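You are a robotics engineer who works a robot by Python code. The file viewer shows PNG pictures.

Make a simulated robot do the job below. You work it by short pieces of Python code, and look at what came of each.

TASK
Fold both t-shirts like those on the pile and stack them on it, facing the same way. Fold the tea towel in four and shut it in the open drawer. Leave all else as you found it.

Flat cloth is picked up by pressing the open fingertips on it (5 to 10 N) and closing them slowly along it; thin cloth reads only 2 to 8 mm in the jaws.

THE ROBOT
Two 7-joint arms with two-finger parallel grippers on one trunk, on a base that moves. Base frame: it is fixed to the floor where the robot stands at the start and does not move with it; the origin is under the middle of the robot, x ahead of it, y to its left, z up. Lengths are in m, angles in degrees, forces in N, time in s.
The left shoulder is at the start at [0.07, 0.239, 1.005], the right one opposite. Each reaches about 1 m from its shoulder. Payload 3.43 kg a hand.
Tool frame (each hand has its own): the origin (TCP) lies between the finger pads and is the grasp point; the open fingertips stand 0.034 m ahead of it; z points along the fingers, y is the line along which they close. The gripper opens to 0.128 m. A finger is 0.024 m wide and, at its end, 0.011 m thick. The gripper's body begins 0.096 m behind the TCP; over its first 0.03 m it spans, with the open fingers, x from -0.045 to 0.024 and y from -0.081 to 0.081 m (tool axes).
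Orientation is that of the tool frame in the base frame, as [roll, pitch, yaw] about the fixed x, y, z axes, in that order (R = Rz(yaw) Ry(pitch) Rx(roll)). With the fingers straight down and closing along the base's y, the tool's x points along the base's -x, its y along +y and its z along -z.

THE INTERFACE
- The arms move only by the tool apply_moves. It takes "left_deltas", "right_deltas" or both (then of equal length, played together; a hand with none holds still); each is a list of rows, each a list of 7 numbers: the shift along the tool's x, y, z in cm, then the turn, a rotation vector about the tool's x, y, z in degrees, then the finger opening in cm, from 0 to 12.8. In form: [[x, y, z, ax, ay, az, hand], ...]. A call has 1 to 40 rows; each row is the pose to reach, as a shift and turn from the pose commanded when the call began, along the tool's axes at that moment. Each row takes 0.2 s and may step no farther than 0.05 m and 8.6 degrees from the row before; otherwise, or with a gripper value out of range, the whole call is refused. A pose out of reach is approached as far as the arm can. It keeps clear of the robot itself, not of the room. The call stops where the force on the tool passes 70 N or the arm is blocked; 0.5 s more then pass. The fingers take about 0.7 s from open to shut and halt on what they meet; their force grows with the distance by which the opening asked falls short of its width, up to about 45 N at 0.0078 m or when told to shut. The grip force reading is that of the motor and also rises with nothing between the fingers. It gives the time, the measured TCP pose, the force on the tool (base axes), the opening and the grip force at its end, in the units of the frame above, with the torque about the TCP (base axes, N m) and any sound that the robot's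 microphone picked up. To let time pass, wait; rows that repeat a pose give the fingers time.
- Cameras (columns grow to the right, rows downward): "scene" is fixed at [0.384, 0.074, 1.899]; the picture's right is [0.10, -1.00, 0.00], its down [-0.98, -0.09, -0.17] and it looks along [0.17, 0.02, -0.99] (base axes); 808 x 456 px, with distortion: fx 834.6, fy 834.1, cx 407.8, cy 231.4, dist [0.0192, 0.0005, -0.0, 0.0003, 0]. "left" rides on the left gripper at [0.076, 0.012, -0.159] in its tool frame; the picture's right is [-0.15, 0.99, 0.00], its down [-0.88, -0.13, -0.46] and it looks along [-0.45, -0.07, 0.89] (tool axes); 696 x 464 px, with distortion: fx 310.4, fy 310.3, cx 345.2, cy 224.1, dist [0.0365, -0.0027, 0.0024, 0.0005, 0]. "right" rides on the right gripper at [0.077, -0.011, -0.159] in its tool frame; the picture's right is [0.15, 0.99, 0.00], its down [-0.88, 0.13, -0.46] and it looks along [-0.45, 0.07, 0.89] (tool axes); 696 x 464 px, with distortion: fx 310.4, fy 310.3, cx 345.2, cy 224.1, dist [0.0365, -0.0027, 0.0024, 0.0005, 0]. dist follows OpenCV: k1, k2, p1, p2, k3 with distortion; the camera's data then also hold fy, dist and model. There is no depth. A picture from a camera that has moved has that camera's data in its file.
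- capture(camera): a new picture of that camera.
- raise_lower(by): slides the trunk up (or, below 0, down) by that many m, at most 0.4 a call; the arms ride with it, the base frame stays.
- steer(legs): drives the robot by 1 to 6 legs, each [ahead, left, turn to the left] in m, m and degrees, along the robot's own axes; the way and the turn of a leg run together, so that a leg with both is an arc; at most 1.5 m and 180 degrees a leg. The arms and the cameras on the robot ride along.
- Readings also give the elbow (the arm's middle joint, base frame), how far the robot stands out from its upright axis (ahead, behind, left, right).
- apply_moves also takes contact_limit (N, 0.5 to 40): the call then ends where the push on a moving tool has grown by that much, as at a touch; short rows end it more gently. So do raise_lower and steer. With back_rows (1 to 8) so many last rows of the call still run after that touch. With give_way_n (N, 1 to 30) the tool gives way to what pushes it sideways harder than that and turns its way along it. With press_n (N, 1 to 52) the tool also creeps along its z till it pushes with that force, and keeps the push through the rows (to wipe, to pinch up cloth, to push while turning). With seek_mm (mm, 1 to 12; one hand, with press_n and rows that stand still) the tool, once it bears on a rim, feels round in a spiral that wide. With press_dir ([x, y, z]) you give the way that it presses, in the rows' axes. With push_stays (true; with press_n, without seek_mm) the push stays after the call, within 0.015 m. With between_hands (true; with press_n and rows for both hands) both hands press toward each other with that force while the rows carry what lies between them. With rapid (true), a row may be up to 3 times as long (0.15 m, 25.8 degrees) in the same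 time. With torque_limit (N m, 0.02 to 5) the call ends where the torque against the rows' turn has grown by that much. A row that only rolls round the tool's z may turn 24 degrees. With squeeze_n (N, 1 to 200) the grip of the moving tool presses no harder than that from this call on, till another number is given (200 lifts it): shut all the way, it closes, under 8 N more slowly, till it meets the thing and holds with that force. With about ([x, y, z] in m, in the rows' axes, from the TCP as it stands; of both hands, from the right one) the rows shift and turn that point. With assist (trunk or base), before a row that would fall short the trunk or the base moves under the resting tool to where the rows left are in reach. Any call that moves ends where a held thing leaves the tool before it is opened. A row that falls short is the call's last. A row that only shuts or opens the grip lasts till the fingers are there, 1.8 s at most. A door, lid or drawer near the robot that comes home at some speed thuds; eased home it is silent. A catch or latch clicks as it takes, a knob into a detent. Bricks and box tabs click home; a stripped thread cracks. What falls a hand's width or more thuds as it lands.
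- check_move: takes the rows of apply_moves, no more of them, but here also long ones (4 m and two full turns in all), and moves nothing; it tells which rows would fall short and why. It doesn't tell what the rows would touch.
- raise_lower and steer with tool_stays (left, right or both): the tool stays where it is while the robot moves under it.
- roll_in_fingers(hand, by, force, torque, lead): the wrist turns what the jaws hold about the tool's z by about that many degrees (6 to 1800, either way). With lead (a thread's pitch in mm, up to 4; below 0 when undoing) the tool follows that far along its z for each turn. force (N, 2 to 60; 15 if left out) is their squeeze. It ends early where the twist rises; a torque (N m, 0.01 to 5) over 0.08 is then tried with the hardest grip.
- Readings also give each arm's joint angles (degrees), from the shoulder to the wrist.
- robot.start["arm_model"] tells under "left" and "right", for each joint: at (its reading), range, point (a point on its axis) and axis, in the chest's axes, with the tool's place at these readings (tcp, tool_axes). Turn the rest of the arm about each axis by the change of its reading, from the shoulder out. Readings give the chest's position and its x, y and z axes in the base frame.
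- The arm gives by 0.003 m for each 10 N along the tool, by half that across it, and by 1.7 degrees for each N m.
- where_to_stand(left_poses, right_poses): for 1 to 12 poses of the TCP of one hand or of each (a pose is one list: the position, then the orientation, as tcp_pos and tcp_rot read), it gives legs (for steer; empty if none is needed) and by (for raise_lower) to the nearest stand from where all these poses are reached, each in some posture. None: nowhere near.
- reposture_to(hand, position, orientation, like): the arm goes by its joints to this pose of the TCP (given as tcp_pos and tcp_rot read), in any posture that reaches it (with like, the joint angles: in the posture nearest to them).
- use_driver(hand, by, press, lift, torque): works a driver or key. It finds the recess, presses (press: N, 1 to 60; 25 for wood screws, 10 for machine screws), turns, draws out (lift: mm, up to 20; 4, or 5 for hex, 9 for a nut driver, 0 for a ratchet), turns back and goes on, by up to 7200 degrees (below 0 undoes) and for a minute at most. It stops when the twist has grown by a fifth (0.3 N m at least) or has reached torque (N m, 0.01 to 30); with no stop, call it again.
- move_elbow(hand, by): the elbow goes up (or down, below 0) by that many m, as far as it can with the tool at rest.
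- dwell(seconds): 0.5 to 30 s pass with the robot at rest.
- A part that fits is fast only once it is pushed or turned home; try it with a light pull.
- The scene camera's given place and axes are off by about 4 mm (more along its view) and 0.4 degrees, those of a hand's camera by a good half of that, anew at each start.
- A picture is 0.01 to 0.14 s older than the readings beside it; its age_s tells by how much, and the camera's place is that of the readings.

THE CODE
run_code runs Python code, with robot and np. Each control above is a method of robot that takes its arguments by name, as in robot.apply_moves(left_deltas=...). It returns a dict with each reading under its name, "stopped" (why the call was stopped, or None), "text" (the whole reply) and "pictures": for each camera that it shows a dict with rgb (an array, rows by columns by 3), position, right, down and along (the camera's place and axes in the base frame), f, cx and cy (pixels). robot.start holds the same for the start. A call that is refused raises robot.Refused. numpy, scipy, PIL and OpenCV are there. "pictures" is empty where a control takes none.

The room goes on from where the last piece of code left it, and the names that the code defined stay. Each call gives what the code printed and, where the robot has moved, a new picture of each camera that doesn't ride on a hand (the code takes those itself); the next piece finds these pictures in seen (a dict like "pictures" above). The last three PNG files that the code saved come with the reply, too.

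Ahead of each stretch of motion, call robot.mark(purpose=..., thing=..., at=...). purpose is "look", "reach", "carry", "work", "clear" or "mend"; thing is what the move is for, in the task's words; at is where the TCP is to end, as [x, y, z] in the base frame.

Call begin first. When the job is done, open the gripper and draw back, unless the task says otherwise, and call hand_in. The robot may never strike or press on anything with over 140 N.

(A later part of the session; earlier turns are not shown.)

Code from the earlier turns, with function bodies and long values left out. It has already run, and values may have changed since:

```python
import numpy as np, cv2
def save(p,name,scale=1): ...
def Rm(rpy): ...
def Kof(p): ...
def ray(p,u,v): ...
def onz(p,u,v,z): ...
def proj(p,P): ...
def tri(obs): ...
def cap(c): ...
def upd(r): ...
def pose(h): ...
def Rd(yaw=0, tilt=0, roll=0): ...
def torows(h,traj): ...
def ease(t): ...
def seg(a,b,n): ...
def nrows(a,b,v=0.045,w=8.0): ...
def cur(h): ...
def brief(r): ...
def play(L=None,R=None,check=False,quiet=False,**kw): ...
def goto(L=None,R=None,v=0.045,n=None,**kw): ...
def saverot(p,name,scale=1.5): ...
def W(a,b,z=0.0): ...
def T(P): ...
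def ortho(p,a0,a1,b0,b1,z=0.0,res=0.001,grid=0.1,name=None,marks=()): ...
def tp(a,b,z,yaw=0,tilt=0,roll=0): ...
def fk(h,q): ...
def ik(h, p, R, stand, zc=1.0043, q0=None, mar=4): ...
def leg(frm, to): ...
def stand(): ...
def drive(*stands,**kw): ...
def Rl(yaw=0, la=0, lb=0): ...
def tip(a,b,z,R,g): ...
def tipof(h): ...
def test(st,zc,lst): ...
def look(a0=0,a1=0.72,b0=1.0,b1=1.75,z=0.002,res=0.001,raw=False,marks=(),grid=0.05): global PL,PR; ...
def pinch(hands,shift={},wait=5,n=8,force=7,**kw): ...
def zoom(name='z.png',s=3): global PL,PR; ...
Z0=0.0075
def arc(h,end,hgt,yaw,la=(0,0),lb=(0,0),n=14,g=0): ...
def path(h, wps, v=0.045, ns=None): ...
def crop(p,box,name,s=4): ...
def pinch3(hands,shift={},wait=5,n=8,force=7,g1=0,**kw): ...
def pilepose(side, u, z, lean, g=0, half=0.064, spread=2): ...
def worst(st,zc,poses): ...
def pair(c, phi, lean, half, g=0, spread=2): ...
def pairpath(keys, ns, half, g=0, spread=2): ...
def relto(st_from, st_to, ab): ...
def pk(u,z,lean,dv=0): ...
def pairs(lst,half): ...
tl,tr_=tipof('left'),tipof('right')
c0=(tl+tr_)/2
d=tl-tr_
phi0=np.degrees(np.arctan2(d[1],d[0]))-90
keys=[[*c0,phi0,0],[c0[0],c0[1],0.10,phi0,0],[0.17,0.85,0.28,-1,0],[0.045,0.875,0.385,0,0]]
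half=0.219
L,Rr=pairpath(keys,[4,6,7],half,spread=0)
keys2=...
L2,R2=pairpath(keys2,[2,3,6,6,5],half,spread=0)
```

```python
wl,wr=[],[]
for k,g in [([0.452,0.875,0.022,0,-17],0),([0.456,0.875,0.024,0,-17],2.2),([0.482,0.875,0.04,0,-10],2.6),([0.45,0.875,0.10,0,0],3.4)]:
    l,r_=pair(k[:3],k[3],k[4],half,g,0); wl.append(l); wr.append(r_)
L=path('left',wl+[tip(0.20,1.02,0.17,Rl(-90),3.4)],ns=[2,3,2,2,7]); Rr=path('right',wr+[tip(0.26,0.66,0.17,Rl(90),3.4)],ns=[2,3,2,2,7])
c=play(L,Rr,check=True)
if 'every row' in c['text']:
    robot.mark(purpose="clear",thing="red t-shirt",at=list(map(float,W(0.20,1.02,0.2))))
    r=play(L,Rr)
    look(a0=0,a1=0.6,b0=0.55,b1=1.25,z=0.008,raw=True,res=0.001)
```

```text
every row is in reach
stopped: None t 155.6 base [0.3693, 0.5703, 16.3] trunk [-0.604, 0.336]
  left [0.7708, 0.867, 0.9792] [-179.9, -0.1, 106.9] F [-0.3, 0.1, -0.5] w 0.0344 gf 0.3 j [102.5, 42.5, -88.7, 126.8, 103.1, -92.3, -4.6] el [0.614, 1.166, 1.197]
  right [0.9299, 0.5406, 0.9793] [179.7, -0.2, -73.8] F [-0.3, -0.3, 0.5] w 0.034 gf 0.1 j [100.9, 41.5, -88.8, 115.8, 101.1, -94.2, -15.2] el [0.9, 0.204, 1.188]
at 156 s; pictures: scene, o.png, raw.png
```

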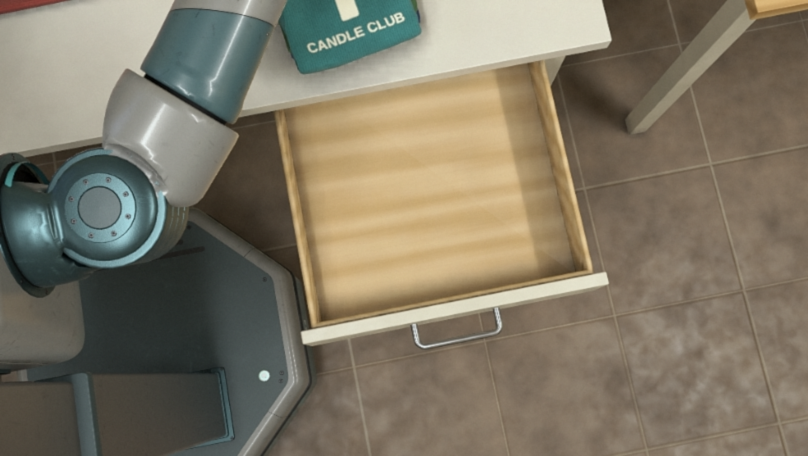

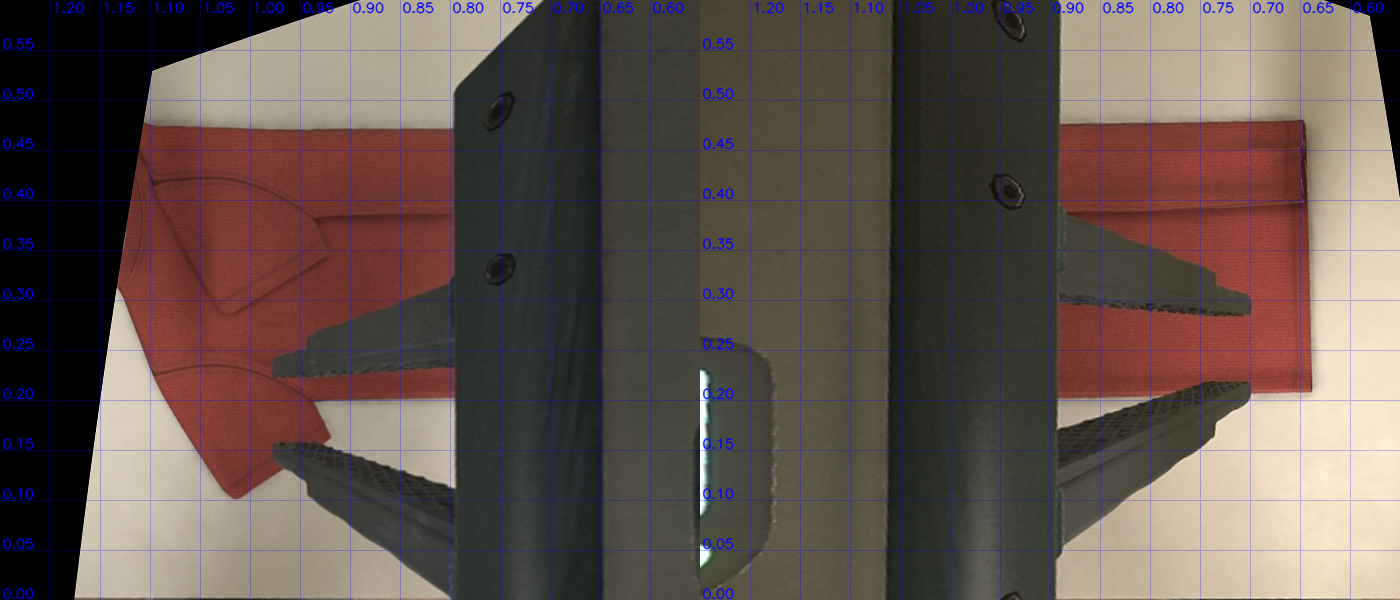

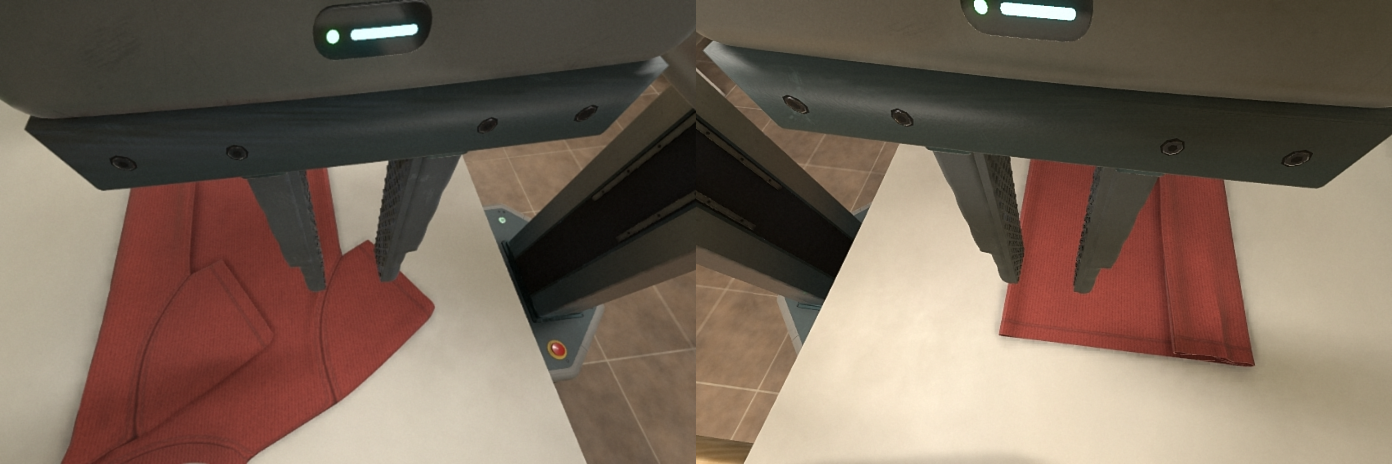

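```python
robot.mark(purpose="reach",thing="red t-shirt, near sleeve and hem corner",at=list(map(float,W(0.136,1.011,0.04))))
r=goto(tip(0.136,1.011,0.010,Rl(-90),3.6),tip(0.231,0.658,0.010,Rl(90),3.2),n=6,quiet=True)
r=pinch(['left','right'],{'left':(0.016,0),'right':(0.014,0)},wait=4,n=8)
zoom()
if min(r['left_gripper_width'],r['right_gripper_width'])>0.002:
    L=arc('left',(0.402,1.013,Z0+0.019),0.098,-90,(0,25)); Rr=arc('right',(0.325,0.659,Z0+0.013),0.030,90,(0,33))
    c=play(L,Rr,check=True)
    if 'every row' in c['text']:
        robot.mark(purpose="work",thing="red t-shirt, second side",at=list(map(float,L[-1][0])))
        r=play(L,Rr)
        look(a0=0,a1=0.6,b0=0.55,b1=1.25,z=0.010,raw=True,res=0.001)
```

```text
stopped: None t 160.6 base [0.3693, 0.5703, 16.3] trunk [-0.604, 0.336]
  left [0.7238, 0.8445, 0.8165] [-179.8, 0.3, 106.3] F [-1.7, -0.6, 7.2] w 0.0025 gf 5.5 j [86.1, 41.9, -99.0, 135.9, 79.5, -83.7, 4.8] el [0.624, 1.166, 1.095]
  right [0.9143, 0.5337, 0.8166] [-179.8, 0.0, -73.1] F [-1.8, -0.4, 6.7] w 0.0027 gf 19.1 j [86.3, 42.7, -96.9, 119.9, 82.6, -83.1, -12.9] el [0.902, 0.197, 1.098]
left tip [0.1498 1.0105 0.0075]
right tip [0.2441 0.6585 0.0076]
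every row is in reach
stopped: None t 163.9 base [0.3693, 0.5703, 16.3] trunk [-0.604, 0.336]
  left [0.9799, 0.9244, 0.8307] [-155.4, 0.0, 106.8] F [-1.3, -1.5, 0.7] w 0.0025 gf 5.1 j [86.2, 17.9, -94.9, 53.7, 105.2, -102.6, -52.9] el [0.743, 1.033, 1.091]
  right [1.0105, 0.5625, 0.822] [147.1, 0.0, -73.5] F [-0.2, 0.1, 1.0] w 0.0025 gf 18.2 j [84.7, 24.7, -95.9, 67.6, 110.8, -104.6, -46.0] el [0.931, 0.328, 1.08]
at 164 s; pictures: scene, z.png, o.png, raw.png
```

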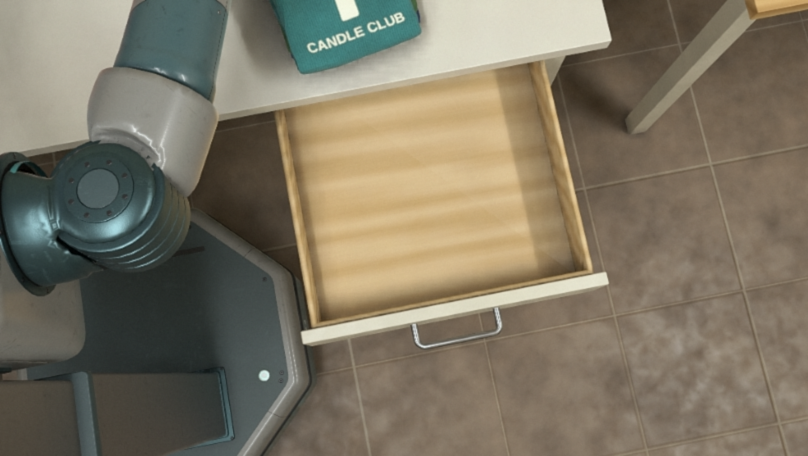

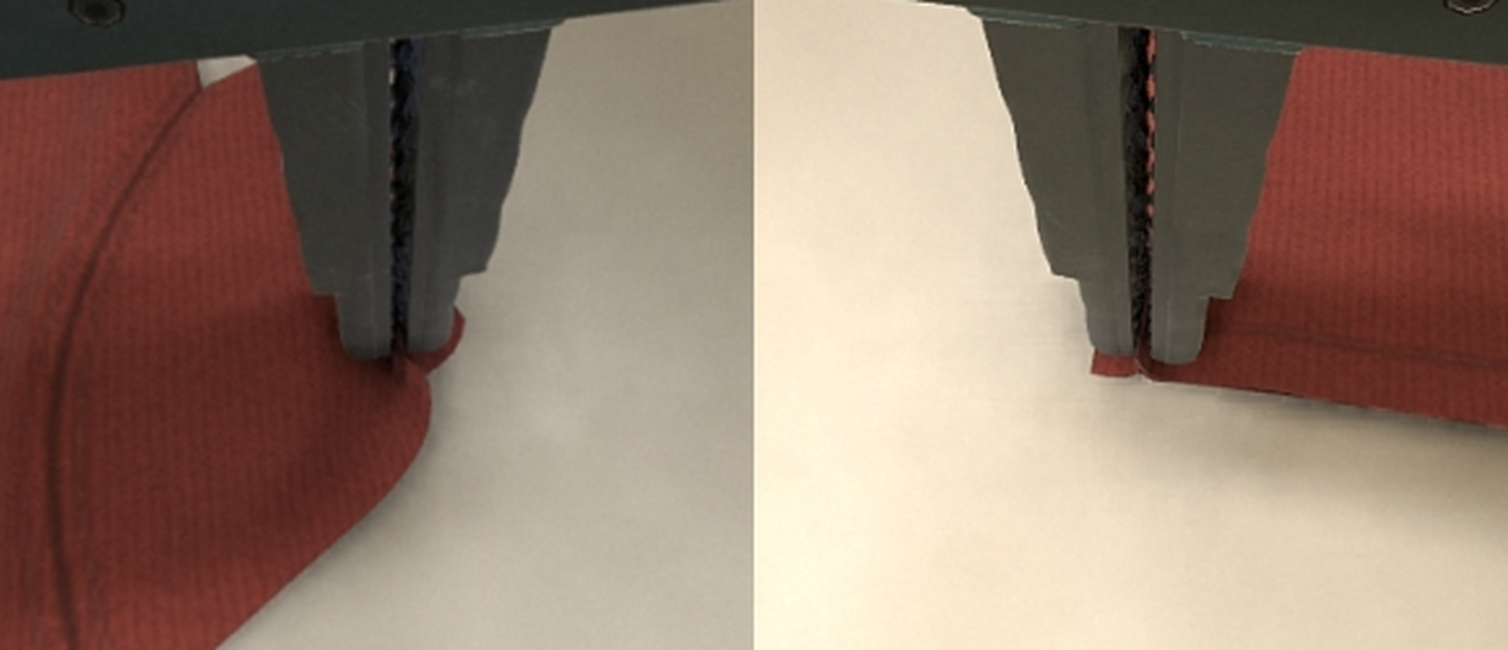

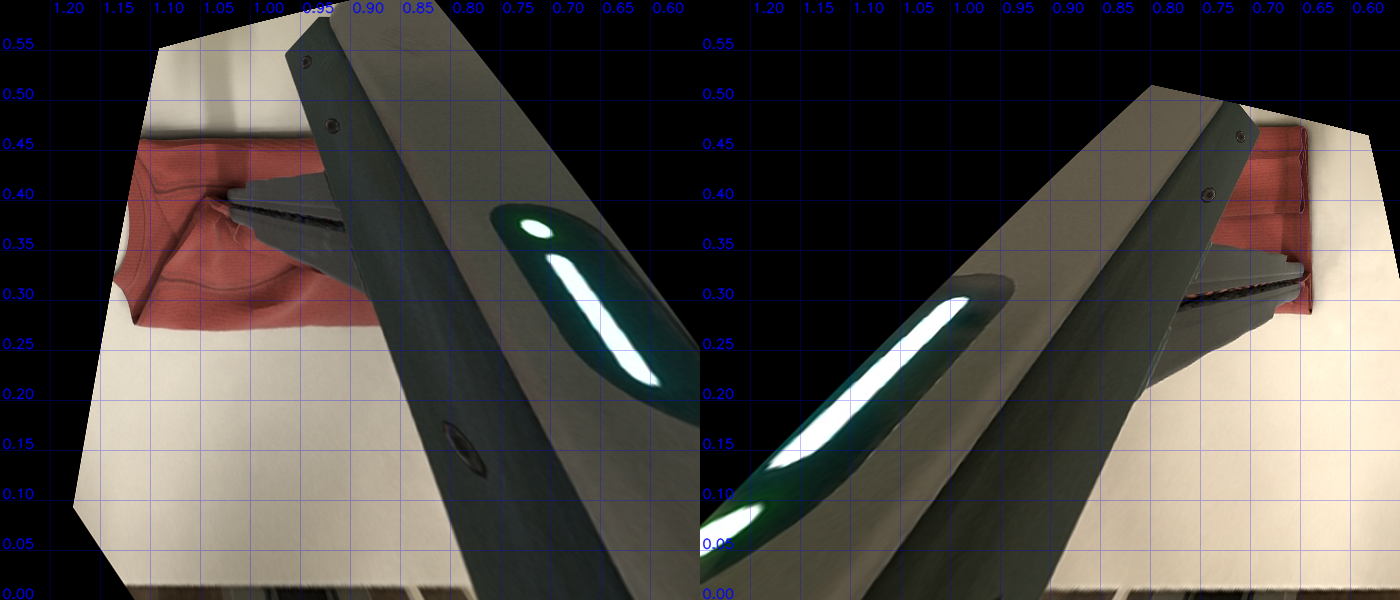

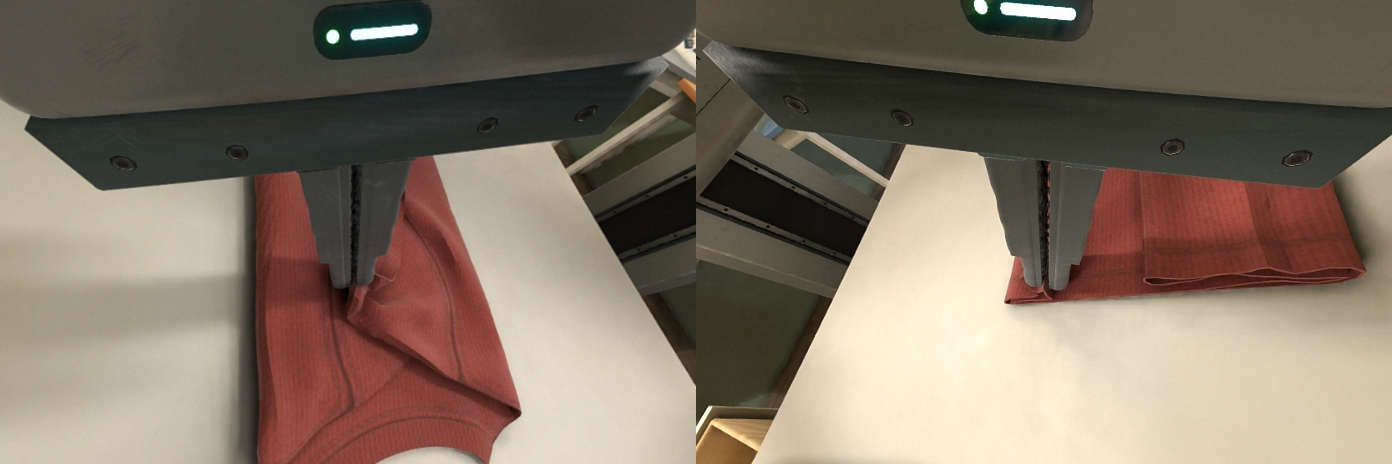

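```python
robot.mark(purpose="clear",thing="red t-shirt",at=list(map(float,W(0.40,0.98,0.22))))
L=path('left',[tip(0.406,1.013,0.027,Rl(-90,22),2.0),tip(0.455,1.013,0.025,Rl(-90,4),2.2),tip(0.465,1.01,0.07,Rl(-90,0),3.0),tip(0.40,0.98,0.19,Rl(-95,0),3.8)],ns=[3,4,2,4])
Rr=path('right',[tip(0.328,0.659,0.021,Rl(90,28),2.0),tip(0.366,0.659,0.025,Rl(90,10),2.2),tip(0.375,0.66,0.07,Rl(90,0),3.0),tip(0.33,0.68,0.19,Rl(80,0),3.8)],ns=[3,4,2,4])
c=play(L,Rr,check=True)
if 'every row' in c['text']:
    r=play(L,Rr)
    look(a0=0.1,a1=0.6,b0=0.55,b1=1.25,z=0.010,raw=True,res=0.001)
```

```text
every row is in reach
stopped: None t 167.1 base [0.3693, 0.5703, 16.3] trunk [-0.604, 0.336]
  left [0.9732, 0.8851, 0.9989] [-179.6, -0.3, 101.4] F [-0.3, -0.1, -0.4] w 0.0384 gf 0.0 j [101.6, 26.6, -90.9, 84.7, 99.9, -95.5, -36.3] el [0.7, 1.084, 1.203]
  right [0.9913, 0.5788, 0.9977] [-179.9, 0.1, -83.4] F [0.0, -1.0, -0.2] w 0.0378 gf 0.1 j [102.3, 35.3, -90.0, 101.5, 101.0, -94.7, -13.6] el [0.912, 0.249, 1.202]
at 167 s; pictures: scene, o.png, raw.png
```

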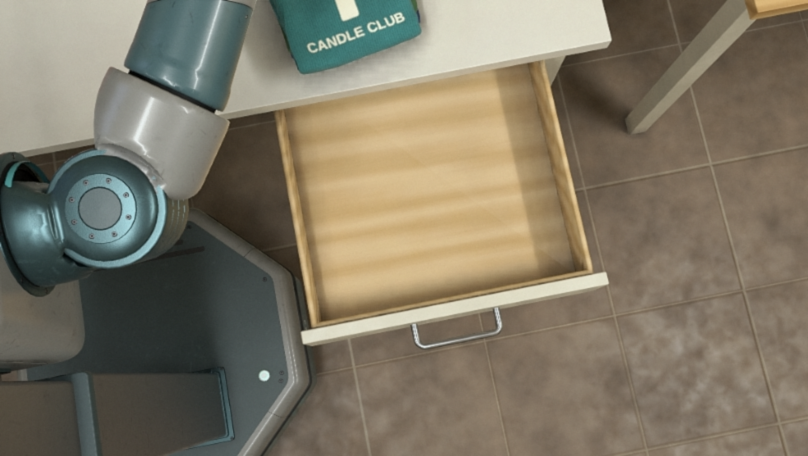

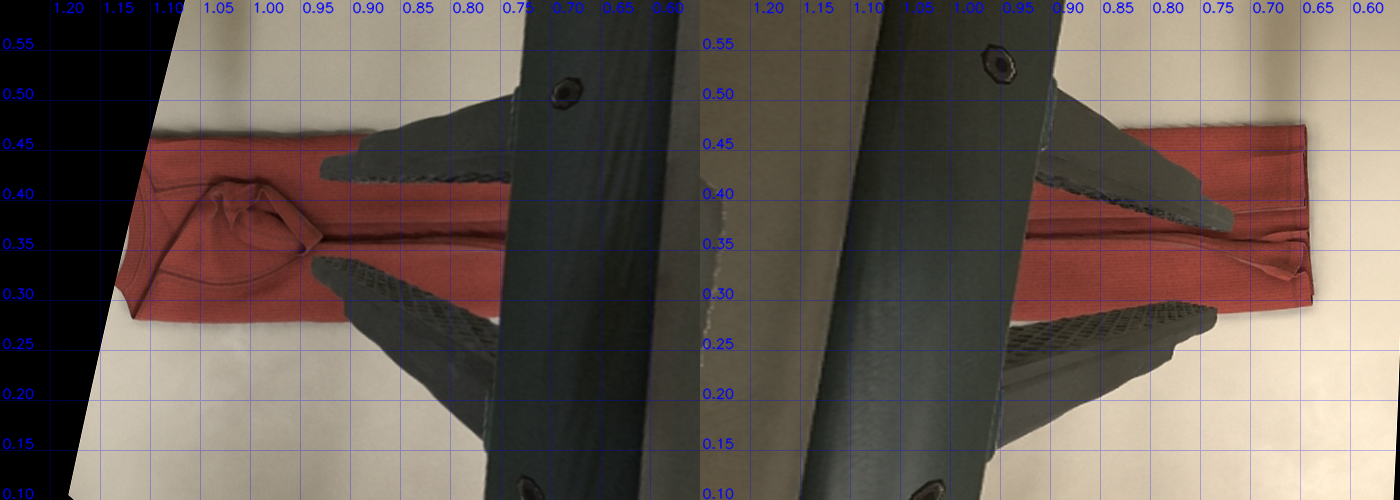

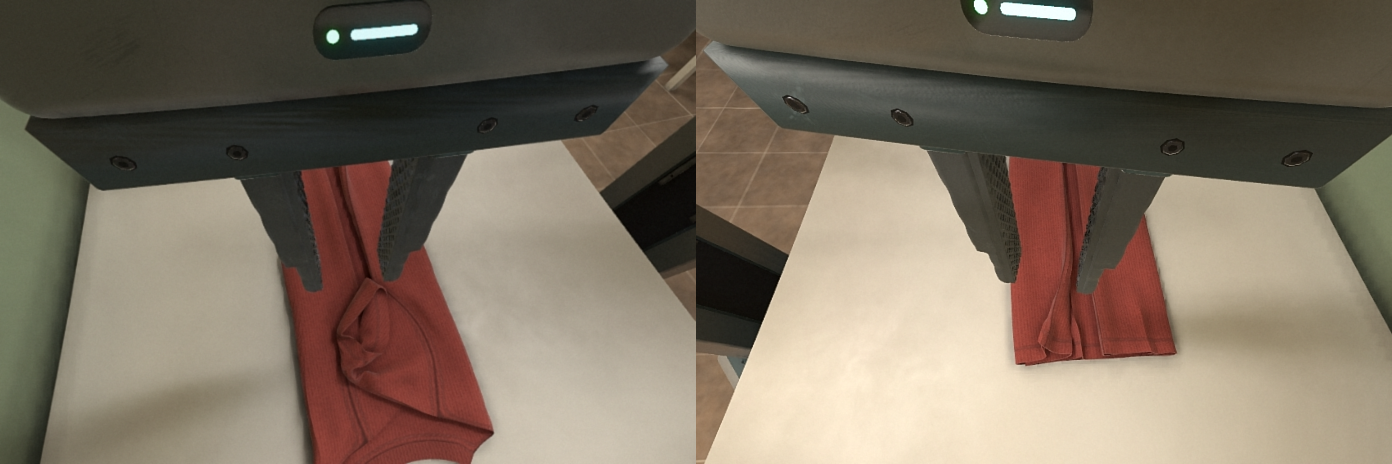

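```python
crop(PL,(280,250,520,464),'c1.png'); crop(PR,(280,230,520,400),'c2.png')
print(T(PL['position']),T(PR['position']))
```

```text
[0.4196 1.0526 0.3831] [0.3276 0.6025 0.3819]
at 167 s; pictures: c1.png, c2.png
```

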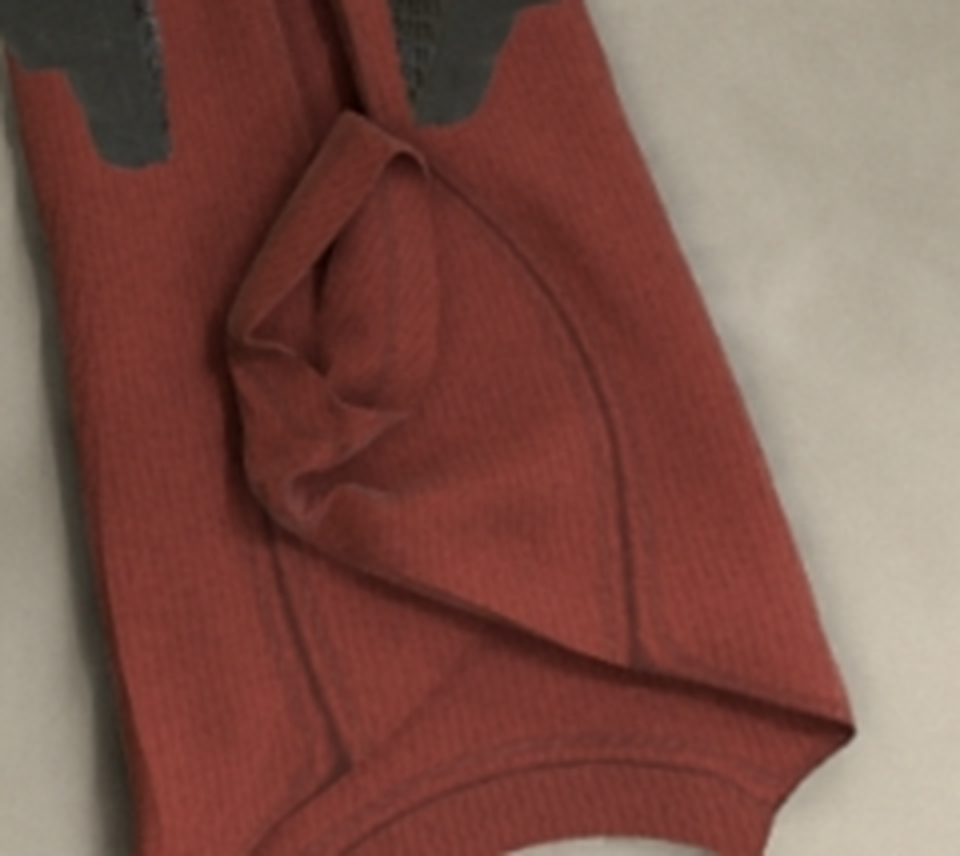

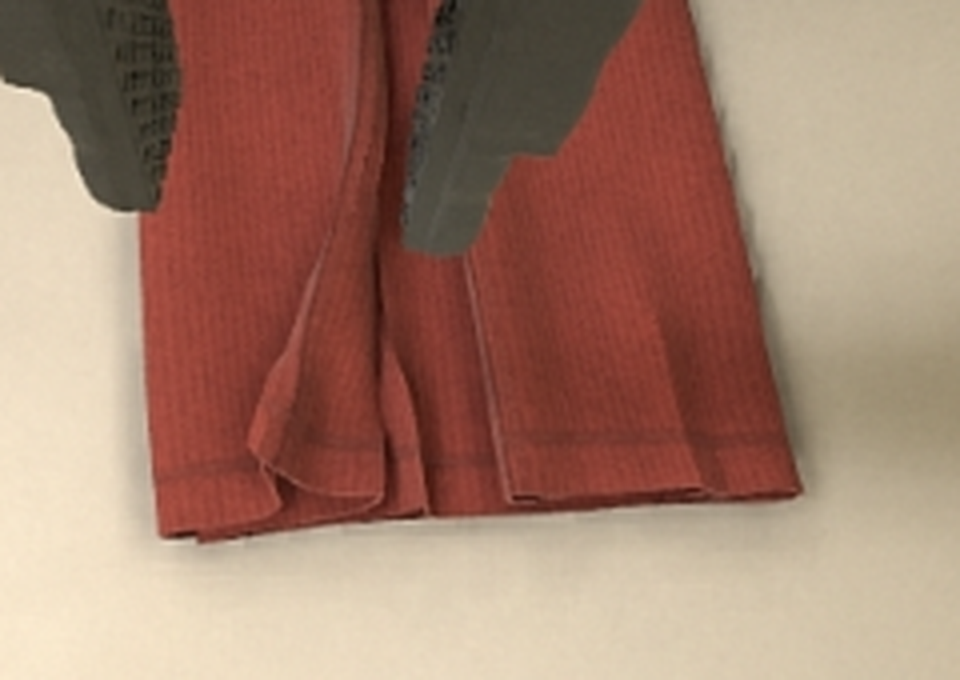

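```python
robot.mark(purpose="reach",thing="red t-shirt, hem",at=list(map(float,W(0.45,0.67,0.05))))
r=drive((-0.215,0.77,0))
print(tipof('left'),tipof('right'))
L=path('left',[tip(0.475,0.785,0.15,Rl(-138,0),3.8),tip(0.451,0.671,0.05,Rl(-178,3),3.8)],ns=[7,7])
Rr=path('right',[tip(0.31,0.62,0.14,Rl(42,0),3.8),tip(0.317,0.666,0.05,Rl(2,-3),3.8)],ns=[7,7])
c=play(L,Rr,check=True)
if 'every row' in c['text']:
    r=play(L,Rr)
    look(a0=0.2,a1=0.55,b0=0.55,b1=0.9,res=0.0005,z=0.011,grid=0.02,raw=True,marks=[(0.451,0.671),(0.317,0.666)])
```

```text
stopped: None t 169.1 base [0.4464, 0.5116, 16.6] trunk [-0.604, 0.336]
  left [1.0447, 0.8291, 0.9991] [-179.5, -0.3, 101.7] F [-0.2, -0.1, -0.6] w 0.0384 gf 0.0 j [101.5, 26.6, -90.9, 84.7, 99.9, -95.5, -36.3] el [0.771, 1.027, 1.203]
  right [1.0644, 0.5221, 0.9984] [-179.9, 0.1, -83.1] F [-0.6, -0.6, -0.3] w 0.0378 gf 0.1 j [102.3, 35.3, -90.0, 101.5, 101.0, -94.7, -13.7] el [0.987, 0.192, 1.202]
stand [-0.2108  0.7706  0.05  ]
[0.4528 0.9047 0.1901] [0.3846 0.6047 0.1894]
every row is in reach
stopped: None t 172.9 base [0.4464, 0.5116, 16.6] trunk [-0.604, 0.336]
  left [1.1112, 0.6046, 0.8589] [-179.7, 3.1, 18.5] F [-0.2, -0.2, -0.1] w 0.0384 gf 0.1 j [88.9, -2.4, -92.5, 61.4, 92.7, -88.7, -114.2] el [0.867, 0.833, 1.114]
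  right [0.9807, 0.5602, 0.8591] [179.8, 3.0, -161.3] F [-0.5, -1.5, 0.9] w 0.0378 gf 0.1 j [93.9, 31.4, -99.2, 117.1, 86.4, -81.6, 83.7] el [1.001, 0.222, 1.144]
at 173 s; pictures: scene, o.png, raw.png
```

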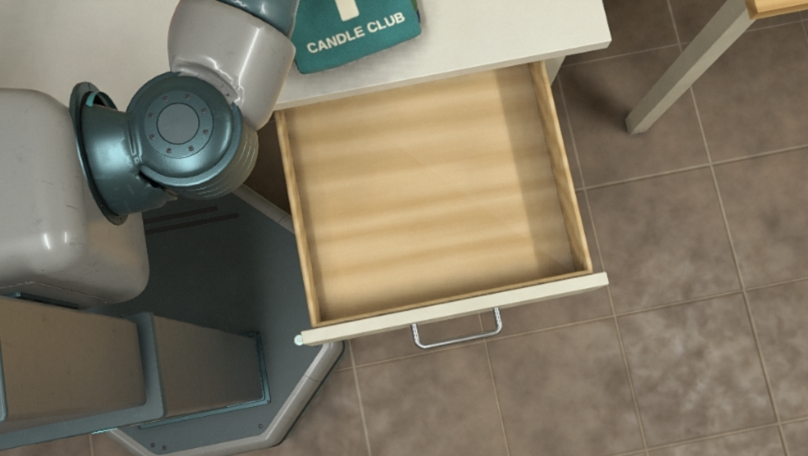

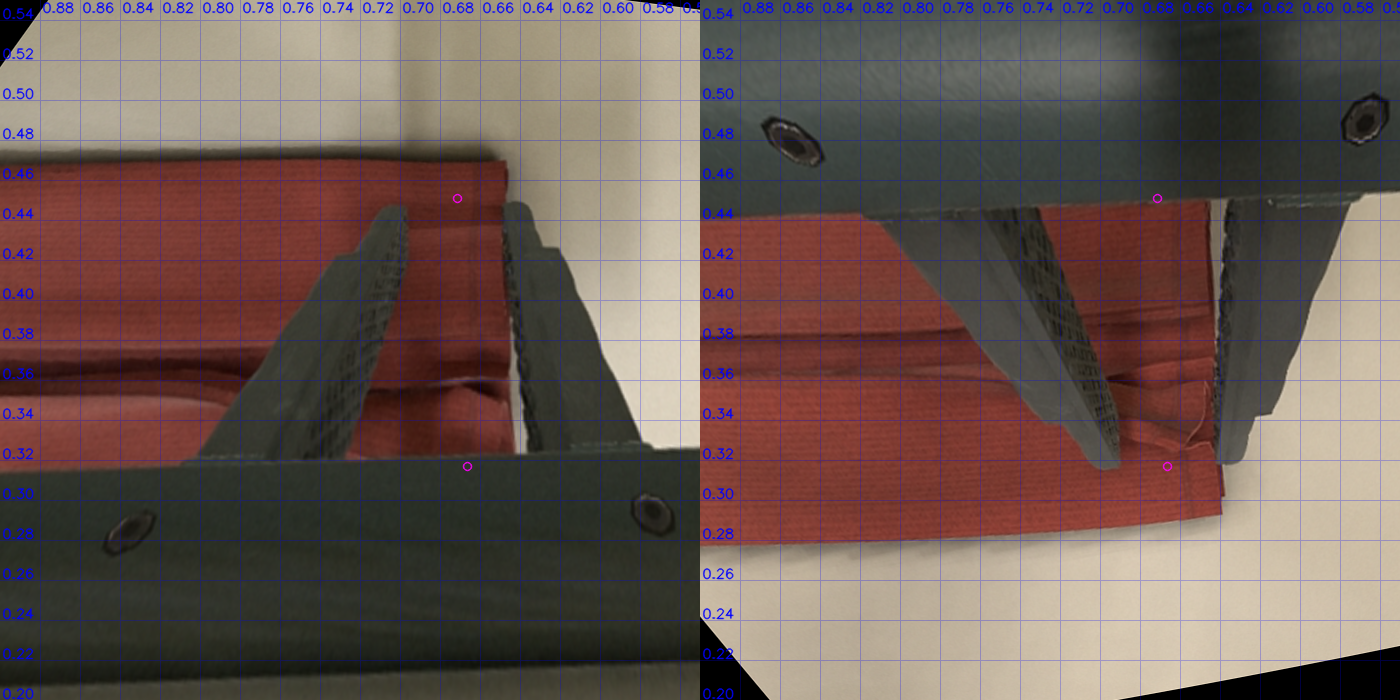

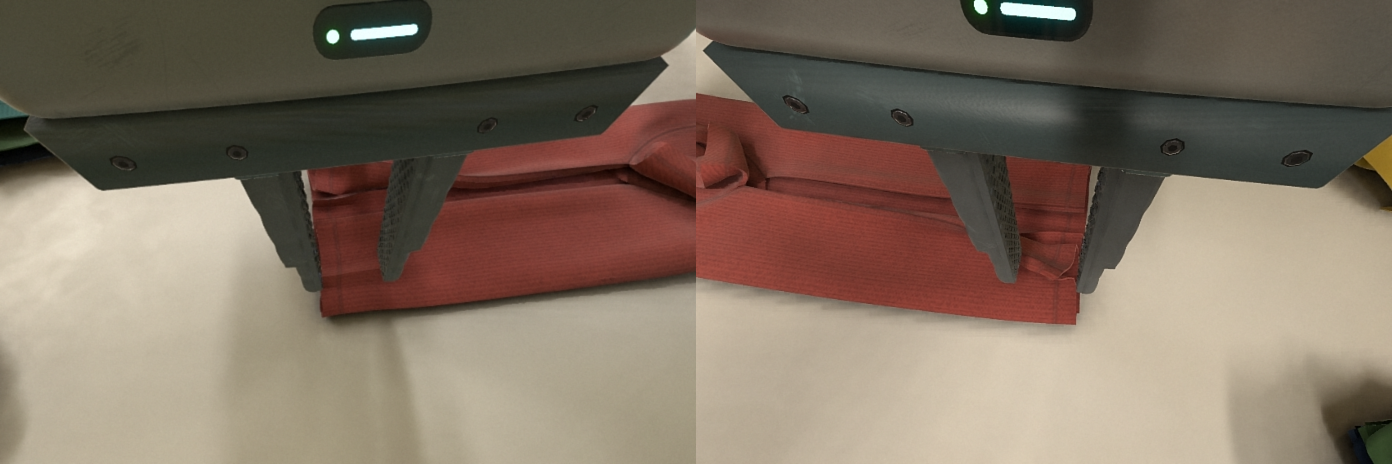

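```python
r=goto(tip(0.449,0.675,0.014,Rl(-178,1),3.8),tip(0.309,0.668,0.014,Rl(2,-1),3.8),n=3,quiet=True)
r=pinch(['left','right'],{'left':(0,0.014),'right':(0,0.014)},wait=5,n=9)
zoom()
if min(r['left_gripper_width'],r['right_gripper_width'])>0.004:
    robot.mark(purpose="work",thing="red t-shirt, fold in half",at=list(map(float,W(0.445,1.07,0.07))))
    L=path('left',[tip(0.450,0.709,0.06,Rl(-178,2,0),0),tip(0.450,0.787,0.145,Rl(-179,3,6),0)],ns=[3,5])
    Rr=path('right',[tip(0.307,0.702,0.06,Rl(2,-2,0),0),tip(0.304,0.783,0.145,Rl(1,-3,6),0)],ns=[3,5])
    r=play(L,Rr,quiet=True)
    s=stand()
    r=drive((s[0]-0.005,s[1]+0.19,0))
    print(tipof('left'),tipof('right'))
    look(a0=0.15,a1=0.6,b0=0.75,b1=1.25,res=0.0007,z=0.012,grid=0.02,raw=True)
```

```text
stopped: None t 177.6 base [0.4464, 0.5116, 16.6] trunk [-0.604, 0.336]
  left [1.1027, 0.6211, 0.8195] [179.7, 0.9, 18.4] F [-0.3, -2.2, 6.9] w 0.0071 gf 17.9 j [85.7, 1.1, -93.6, 67.0, 88.3, -84.8, -112.0] el [0.86, 0.858, 1.089]
  right [0.9693, 0.5742, 0.8182] [-179.9, 0.9, -161.8] F [-0.6, -2.7, 7.6] w 0.0027 gf 14.6 j [89.6, 28.5, -100.5, 114.7, 84.0, -80.6, 85.1] el [1.005, 0.243, 1.115]
left tip [0.4489 0.6884 0.0105]
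right tip [0.3088 0.6816 0.0092]
at 178 s; pictures: scene, z.png
```

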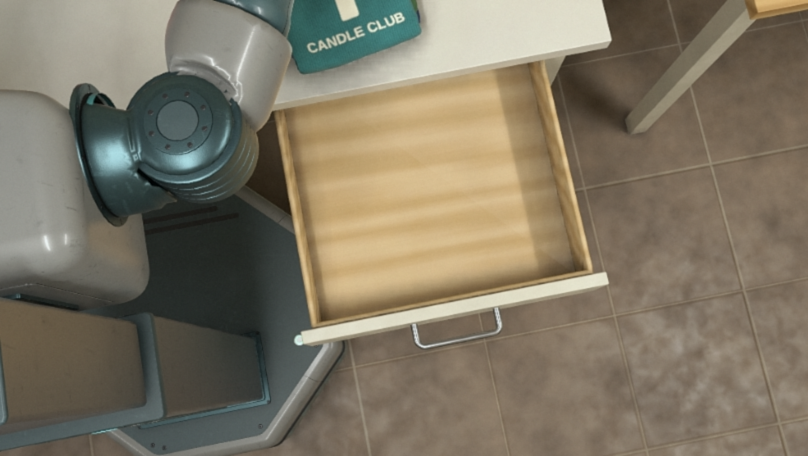

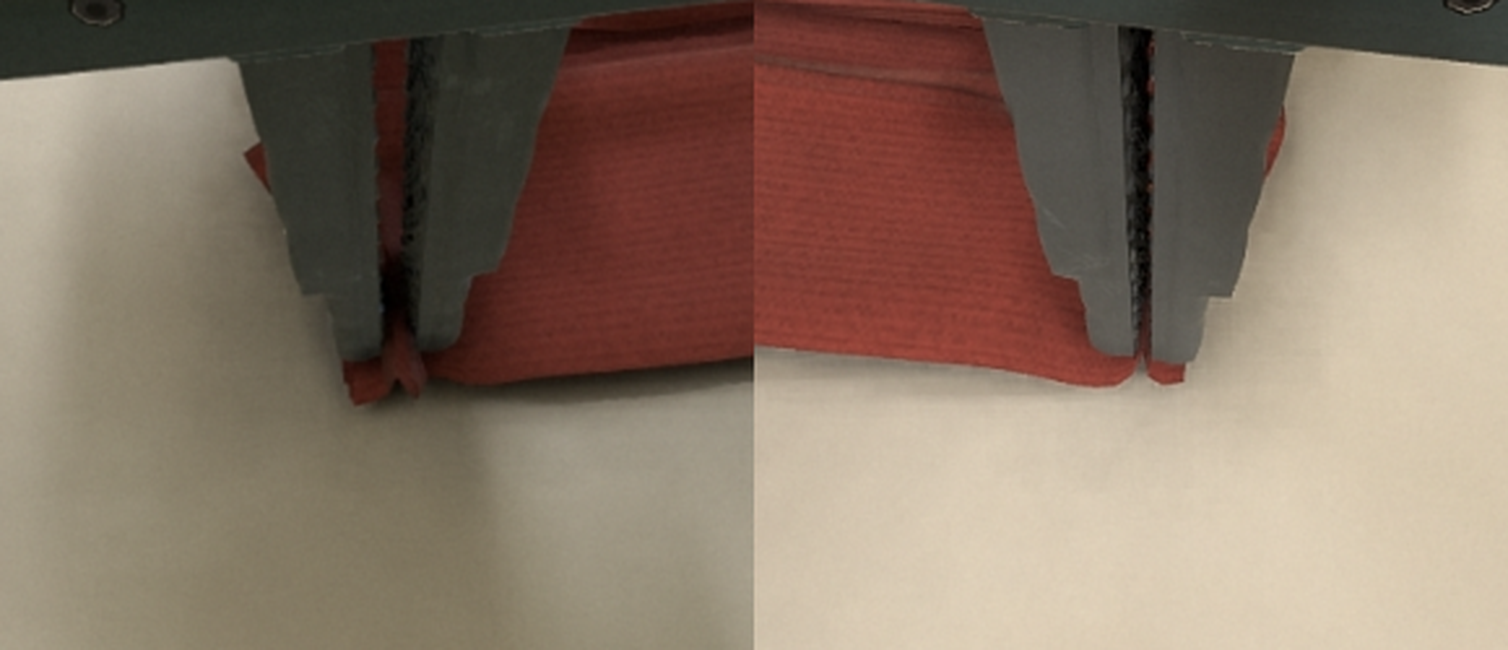

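```python
robot.mark(purpose="work",thing="red t-shirt, fold in half",at=list(map(float,W(0.445,1.07,0.07))))
L=path('left',[tip(0.450,0.709,0.06,Rl(-178,2,0),0),tip(0.450,0.787,0.145,Rl(-179,3,6),0)],ns=[3,5])
Rr=path('right',[tip(0.308,0.702,0.06,Rl(2,-2,0),0),tip(0.307,0.783,0.145,Rl(1,-3,6),0)],ns=[3,5])
r=play(L,Rr)
zoom()
```

```text
stopped: None t 180.6 base [0.4464, 0.5116, 16.6] trunk [-0.604, 0.336]
  left [1.0744, 0.7209, 0.9507] [174.0, 3.0, 17.5] F [-0.5, -0.7, -0.5] w 0.0069 gf 17.0 j [93.8, 16.5, -85.6, 79.1, 97.7, -91.8, -115.6] el [0.819, 0.966, 1.152]
  right [0.9358, 0.6758, 0.9502] [-173.6, 3.0, -162.2] F [0.0, 0.2, 0.2] w 0.0025 gf 14.9 j [101.9, 11.5, -93.9, 105.7, 97.8, -92.0, 92.3] el [0.995, 0.368, 1.208]
at 181 s; pictures: scene, z.png
```

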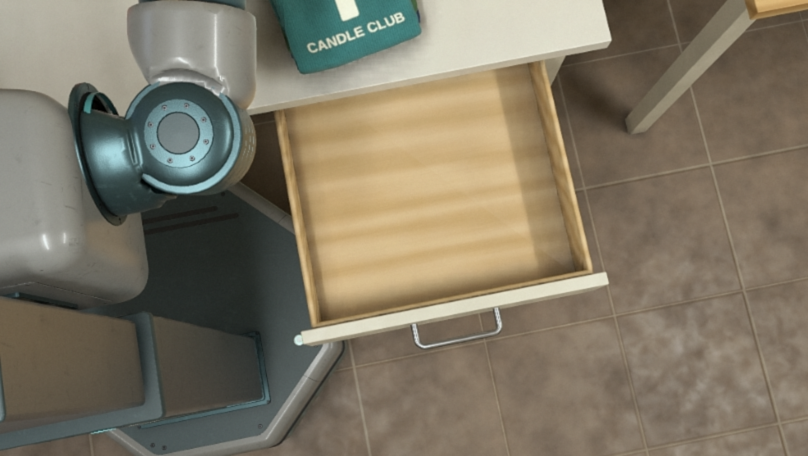

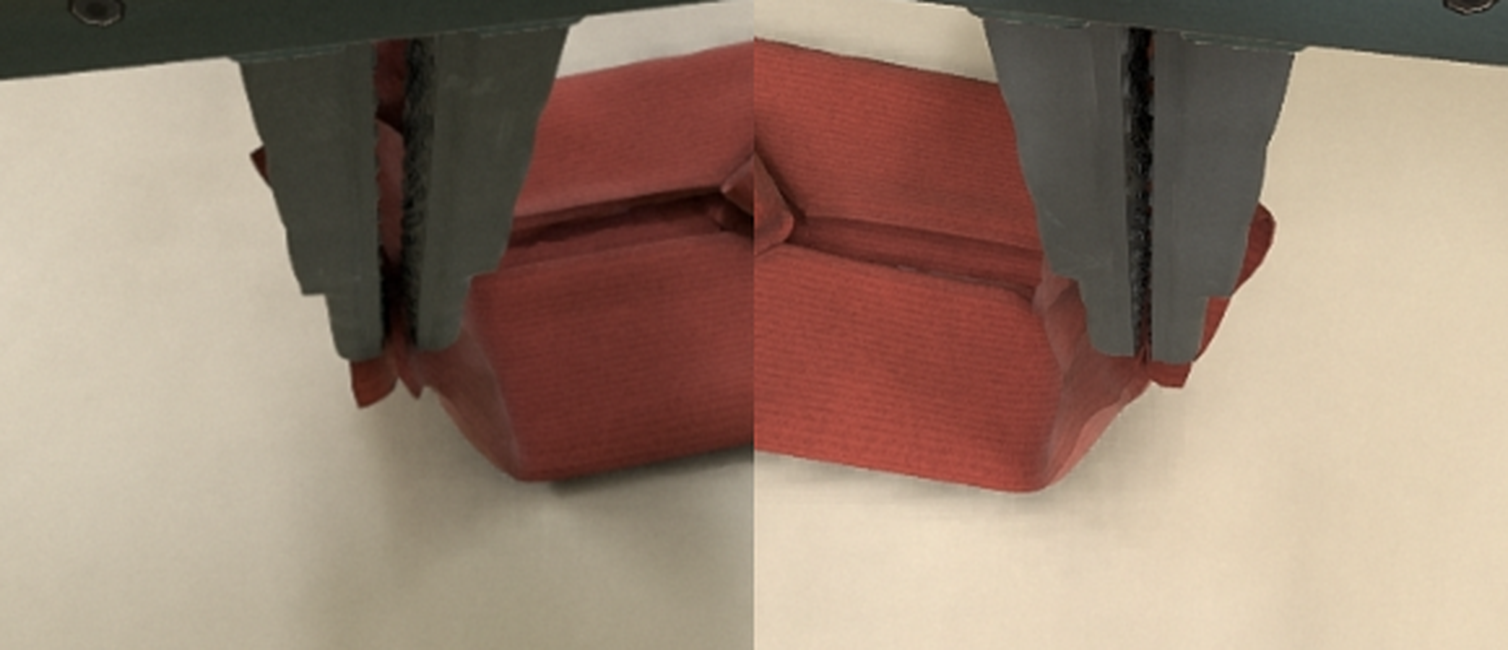

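```python
s=stand()
r=drive((s[0]-0.005,s[1]+0.185,0))
print(tipof('left'),tipof('right'))
L=path('left',[tip(0.445,1.035,0.078,Rl(-180,3,18),0),tip(0.444,1.074,0.036,Rl(-180,3,27),0)],ns=[4,3])
Rr=path('right',[tip(0.302,1.033,0.078,Rl(0,-3,18),0),tip(0.301,1.073,0.036,Rl(0,-3,27),0)],ns=[4,3])
c=play(L,Rr,check=True)
if 'every row' in c['text']:
    r=play(L,Rr)
look(a0=0.18,a1=0.58,b0=0.82,b1=1.20,res=0.0005,z=0.015,grid=0.02,raw=True)
```

```text
stopped: None t 182.6 base [0.3841, 0.6866, 16.2] trunk [-0.602, 0.338]
  left [1.0177, 0.8966, 0.9502] [174.1, 3.0, 17.4] F [0.2, -0.4, -0.7] w 0.0069 gf 16.8 j [93.8, 16.4, -85.7, 79.1, 97.5, -91.9, -115.5] el [0.764, 1.141, 1.152]
  right [0.8788, 0.8524, 0.9506] [-173.5, 3.0, -162.4] F [0.0, -0.6, 0.1] w 0.0025 gf 14.3 j [101.9, 11.5, -93.9, 105.7, 97.9, -92.0, 92.3] el [0.937, 0.544, 1.208]
stand [-0.2207  0.9561 -0.35  ]
[0.4447 0.9734 0.1414] [0.3026 0.9703 0.1419]
every row is in reach
stopped: None t 184.7 base [0.384, 0.6866, 16.1] trunk [-0.602, 0.338]
  left [0.9854, 1.0034, 0.8415] [153.1, 3.1, 15.6] F [-1.0, -1.8, 1.1] w 0.0067 gf 15.9 j [77.2, 36.9, -79.3, 86.7, 100.0, -74.4, -133.8] el [0.662, 1.259, 1.048]
  right [0.8451, 0.9609, 0.8418] [-153.0, 3.1, -162.8] F [-0.6, -1.2, -0.2] w 0.0025 gf 14.5 j [94.0, -16.6, -106.0, 76.0, 95.0, -101.4, 90.9] el [0.863, 0.736, 1.141]
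at 185 s; pictures: scene, o.png, raw.png
```

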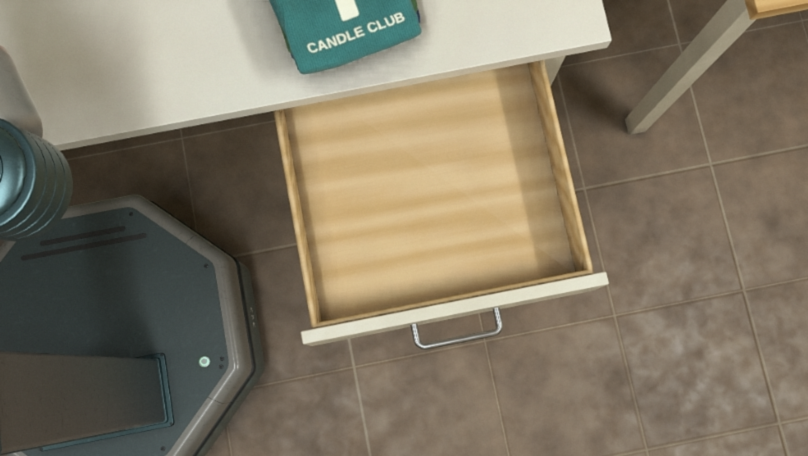

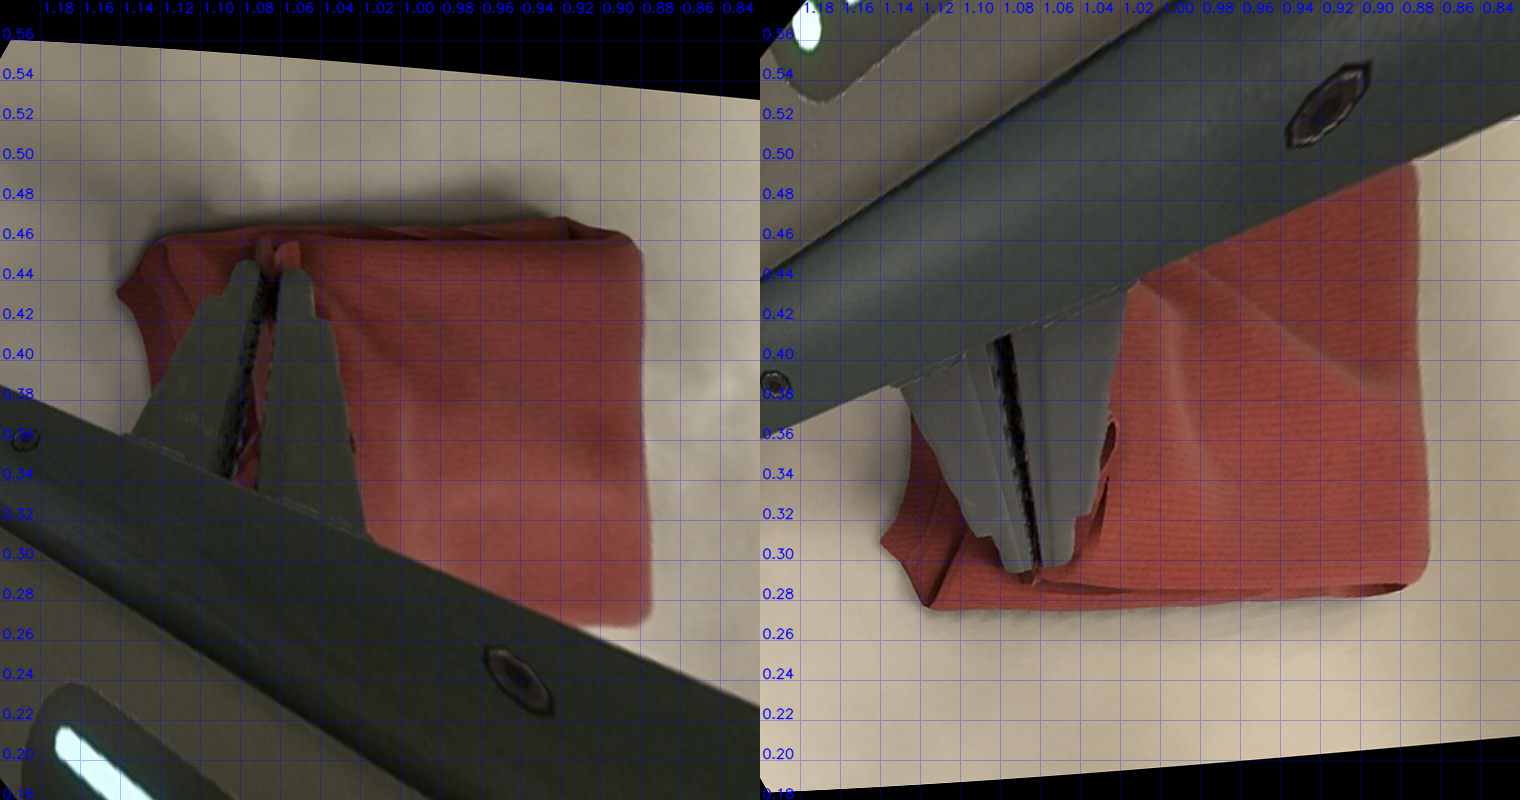

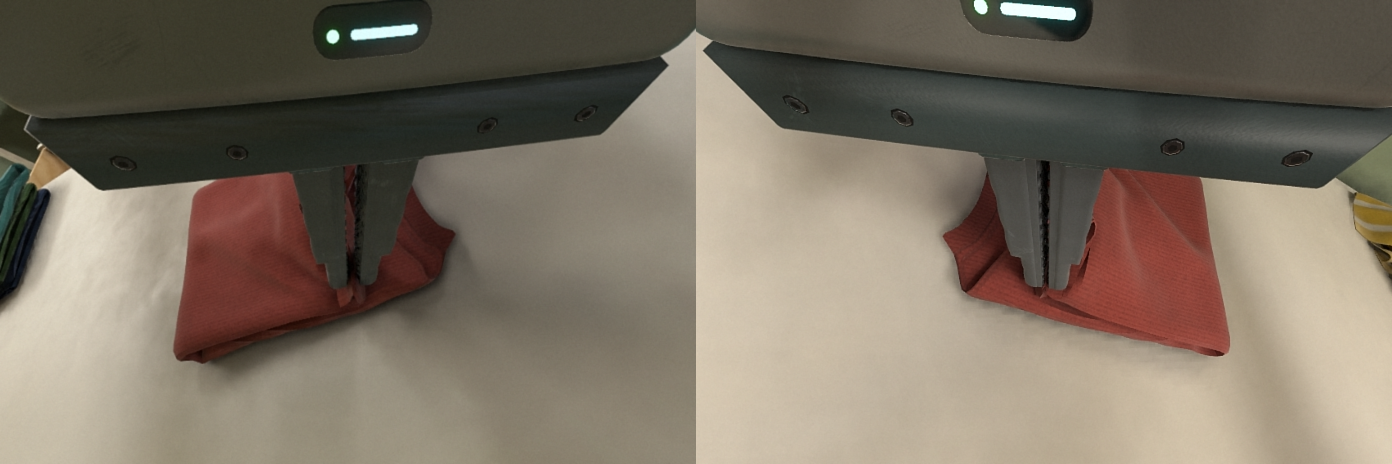

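```python
robot.mark(purpose="clear",thing="red t-shirt",at=list(map(float,W(0.44,0.92,0.14))))
L=path('left',[tip(0.444,1.080,0.038,Rl(-180,3,24),2.0),tip(0.444,1.127,0.041,Rl(-180,3,8),2.4),tip(0.445,1.10,0.10,Rl(-180,3,0),3.5),tip(0.445,0.915,0.10,Rl(-178,2,-10),4.5)],ns=[3,4,2,5])
Rr=path('right',[tip(0.298,1.079,0.038,Rl(0,-3,24),2.0),tip(0.298,1.126,0.041,Rl(0,-3,8),2.4),tip(0.30,1.10,0.10,Rl(0,-3,0),3.5),tip(0.308,0.91,0.10,Rl(2,-2,-10),4.5)],ns=[3,4,2,5])
c=play(L,Rr,check=True)
if 'every row' in c['text']:
    r=play(L,Rr)
    look(a0=0.18,a1=0.58,b0=0.82,b1=1.20,res=0.0005,z=0.015,grid=0.02,raw=True)
```

```text
every row is in reach
stopped: None t 189.3 base [0.3841, 0.6866, 16.2] trunk [-0.602, 0.338]
  left [1.0371, 0.8323, 0.9084] [-170.1, 1.3, 18.7] F [0.2, 0.2, -0.1] w 0.0458 gf 0.1 j [93.4, 0.4, -92.1, 66.1, 91.2, -99.1, -112.2] el [0.806, 1.029, 1.145]
  right [0.9044, 0.7875, 0.9078] [170.1, 2.1, -161.6] F [-0.5, -0.5, 0.0] w 0.0456 gf 0.0 j [93.7, 29.7, -91.1, 115.9, 91.9, -79.2, 83.9] el [0.944, 0.41, 1.145]
at 189 s; pictures: scene, o.png, raw.png
```

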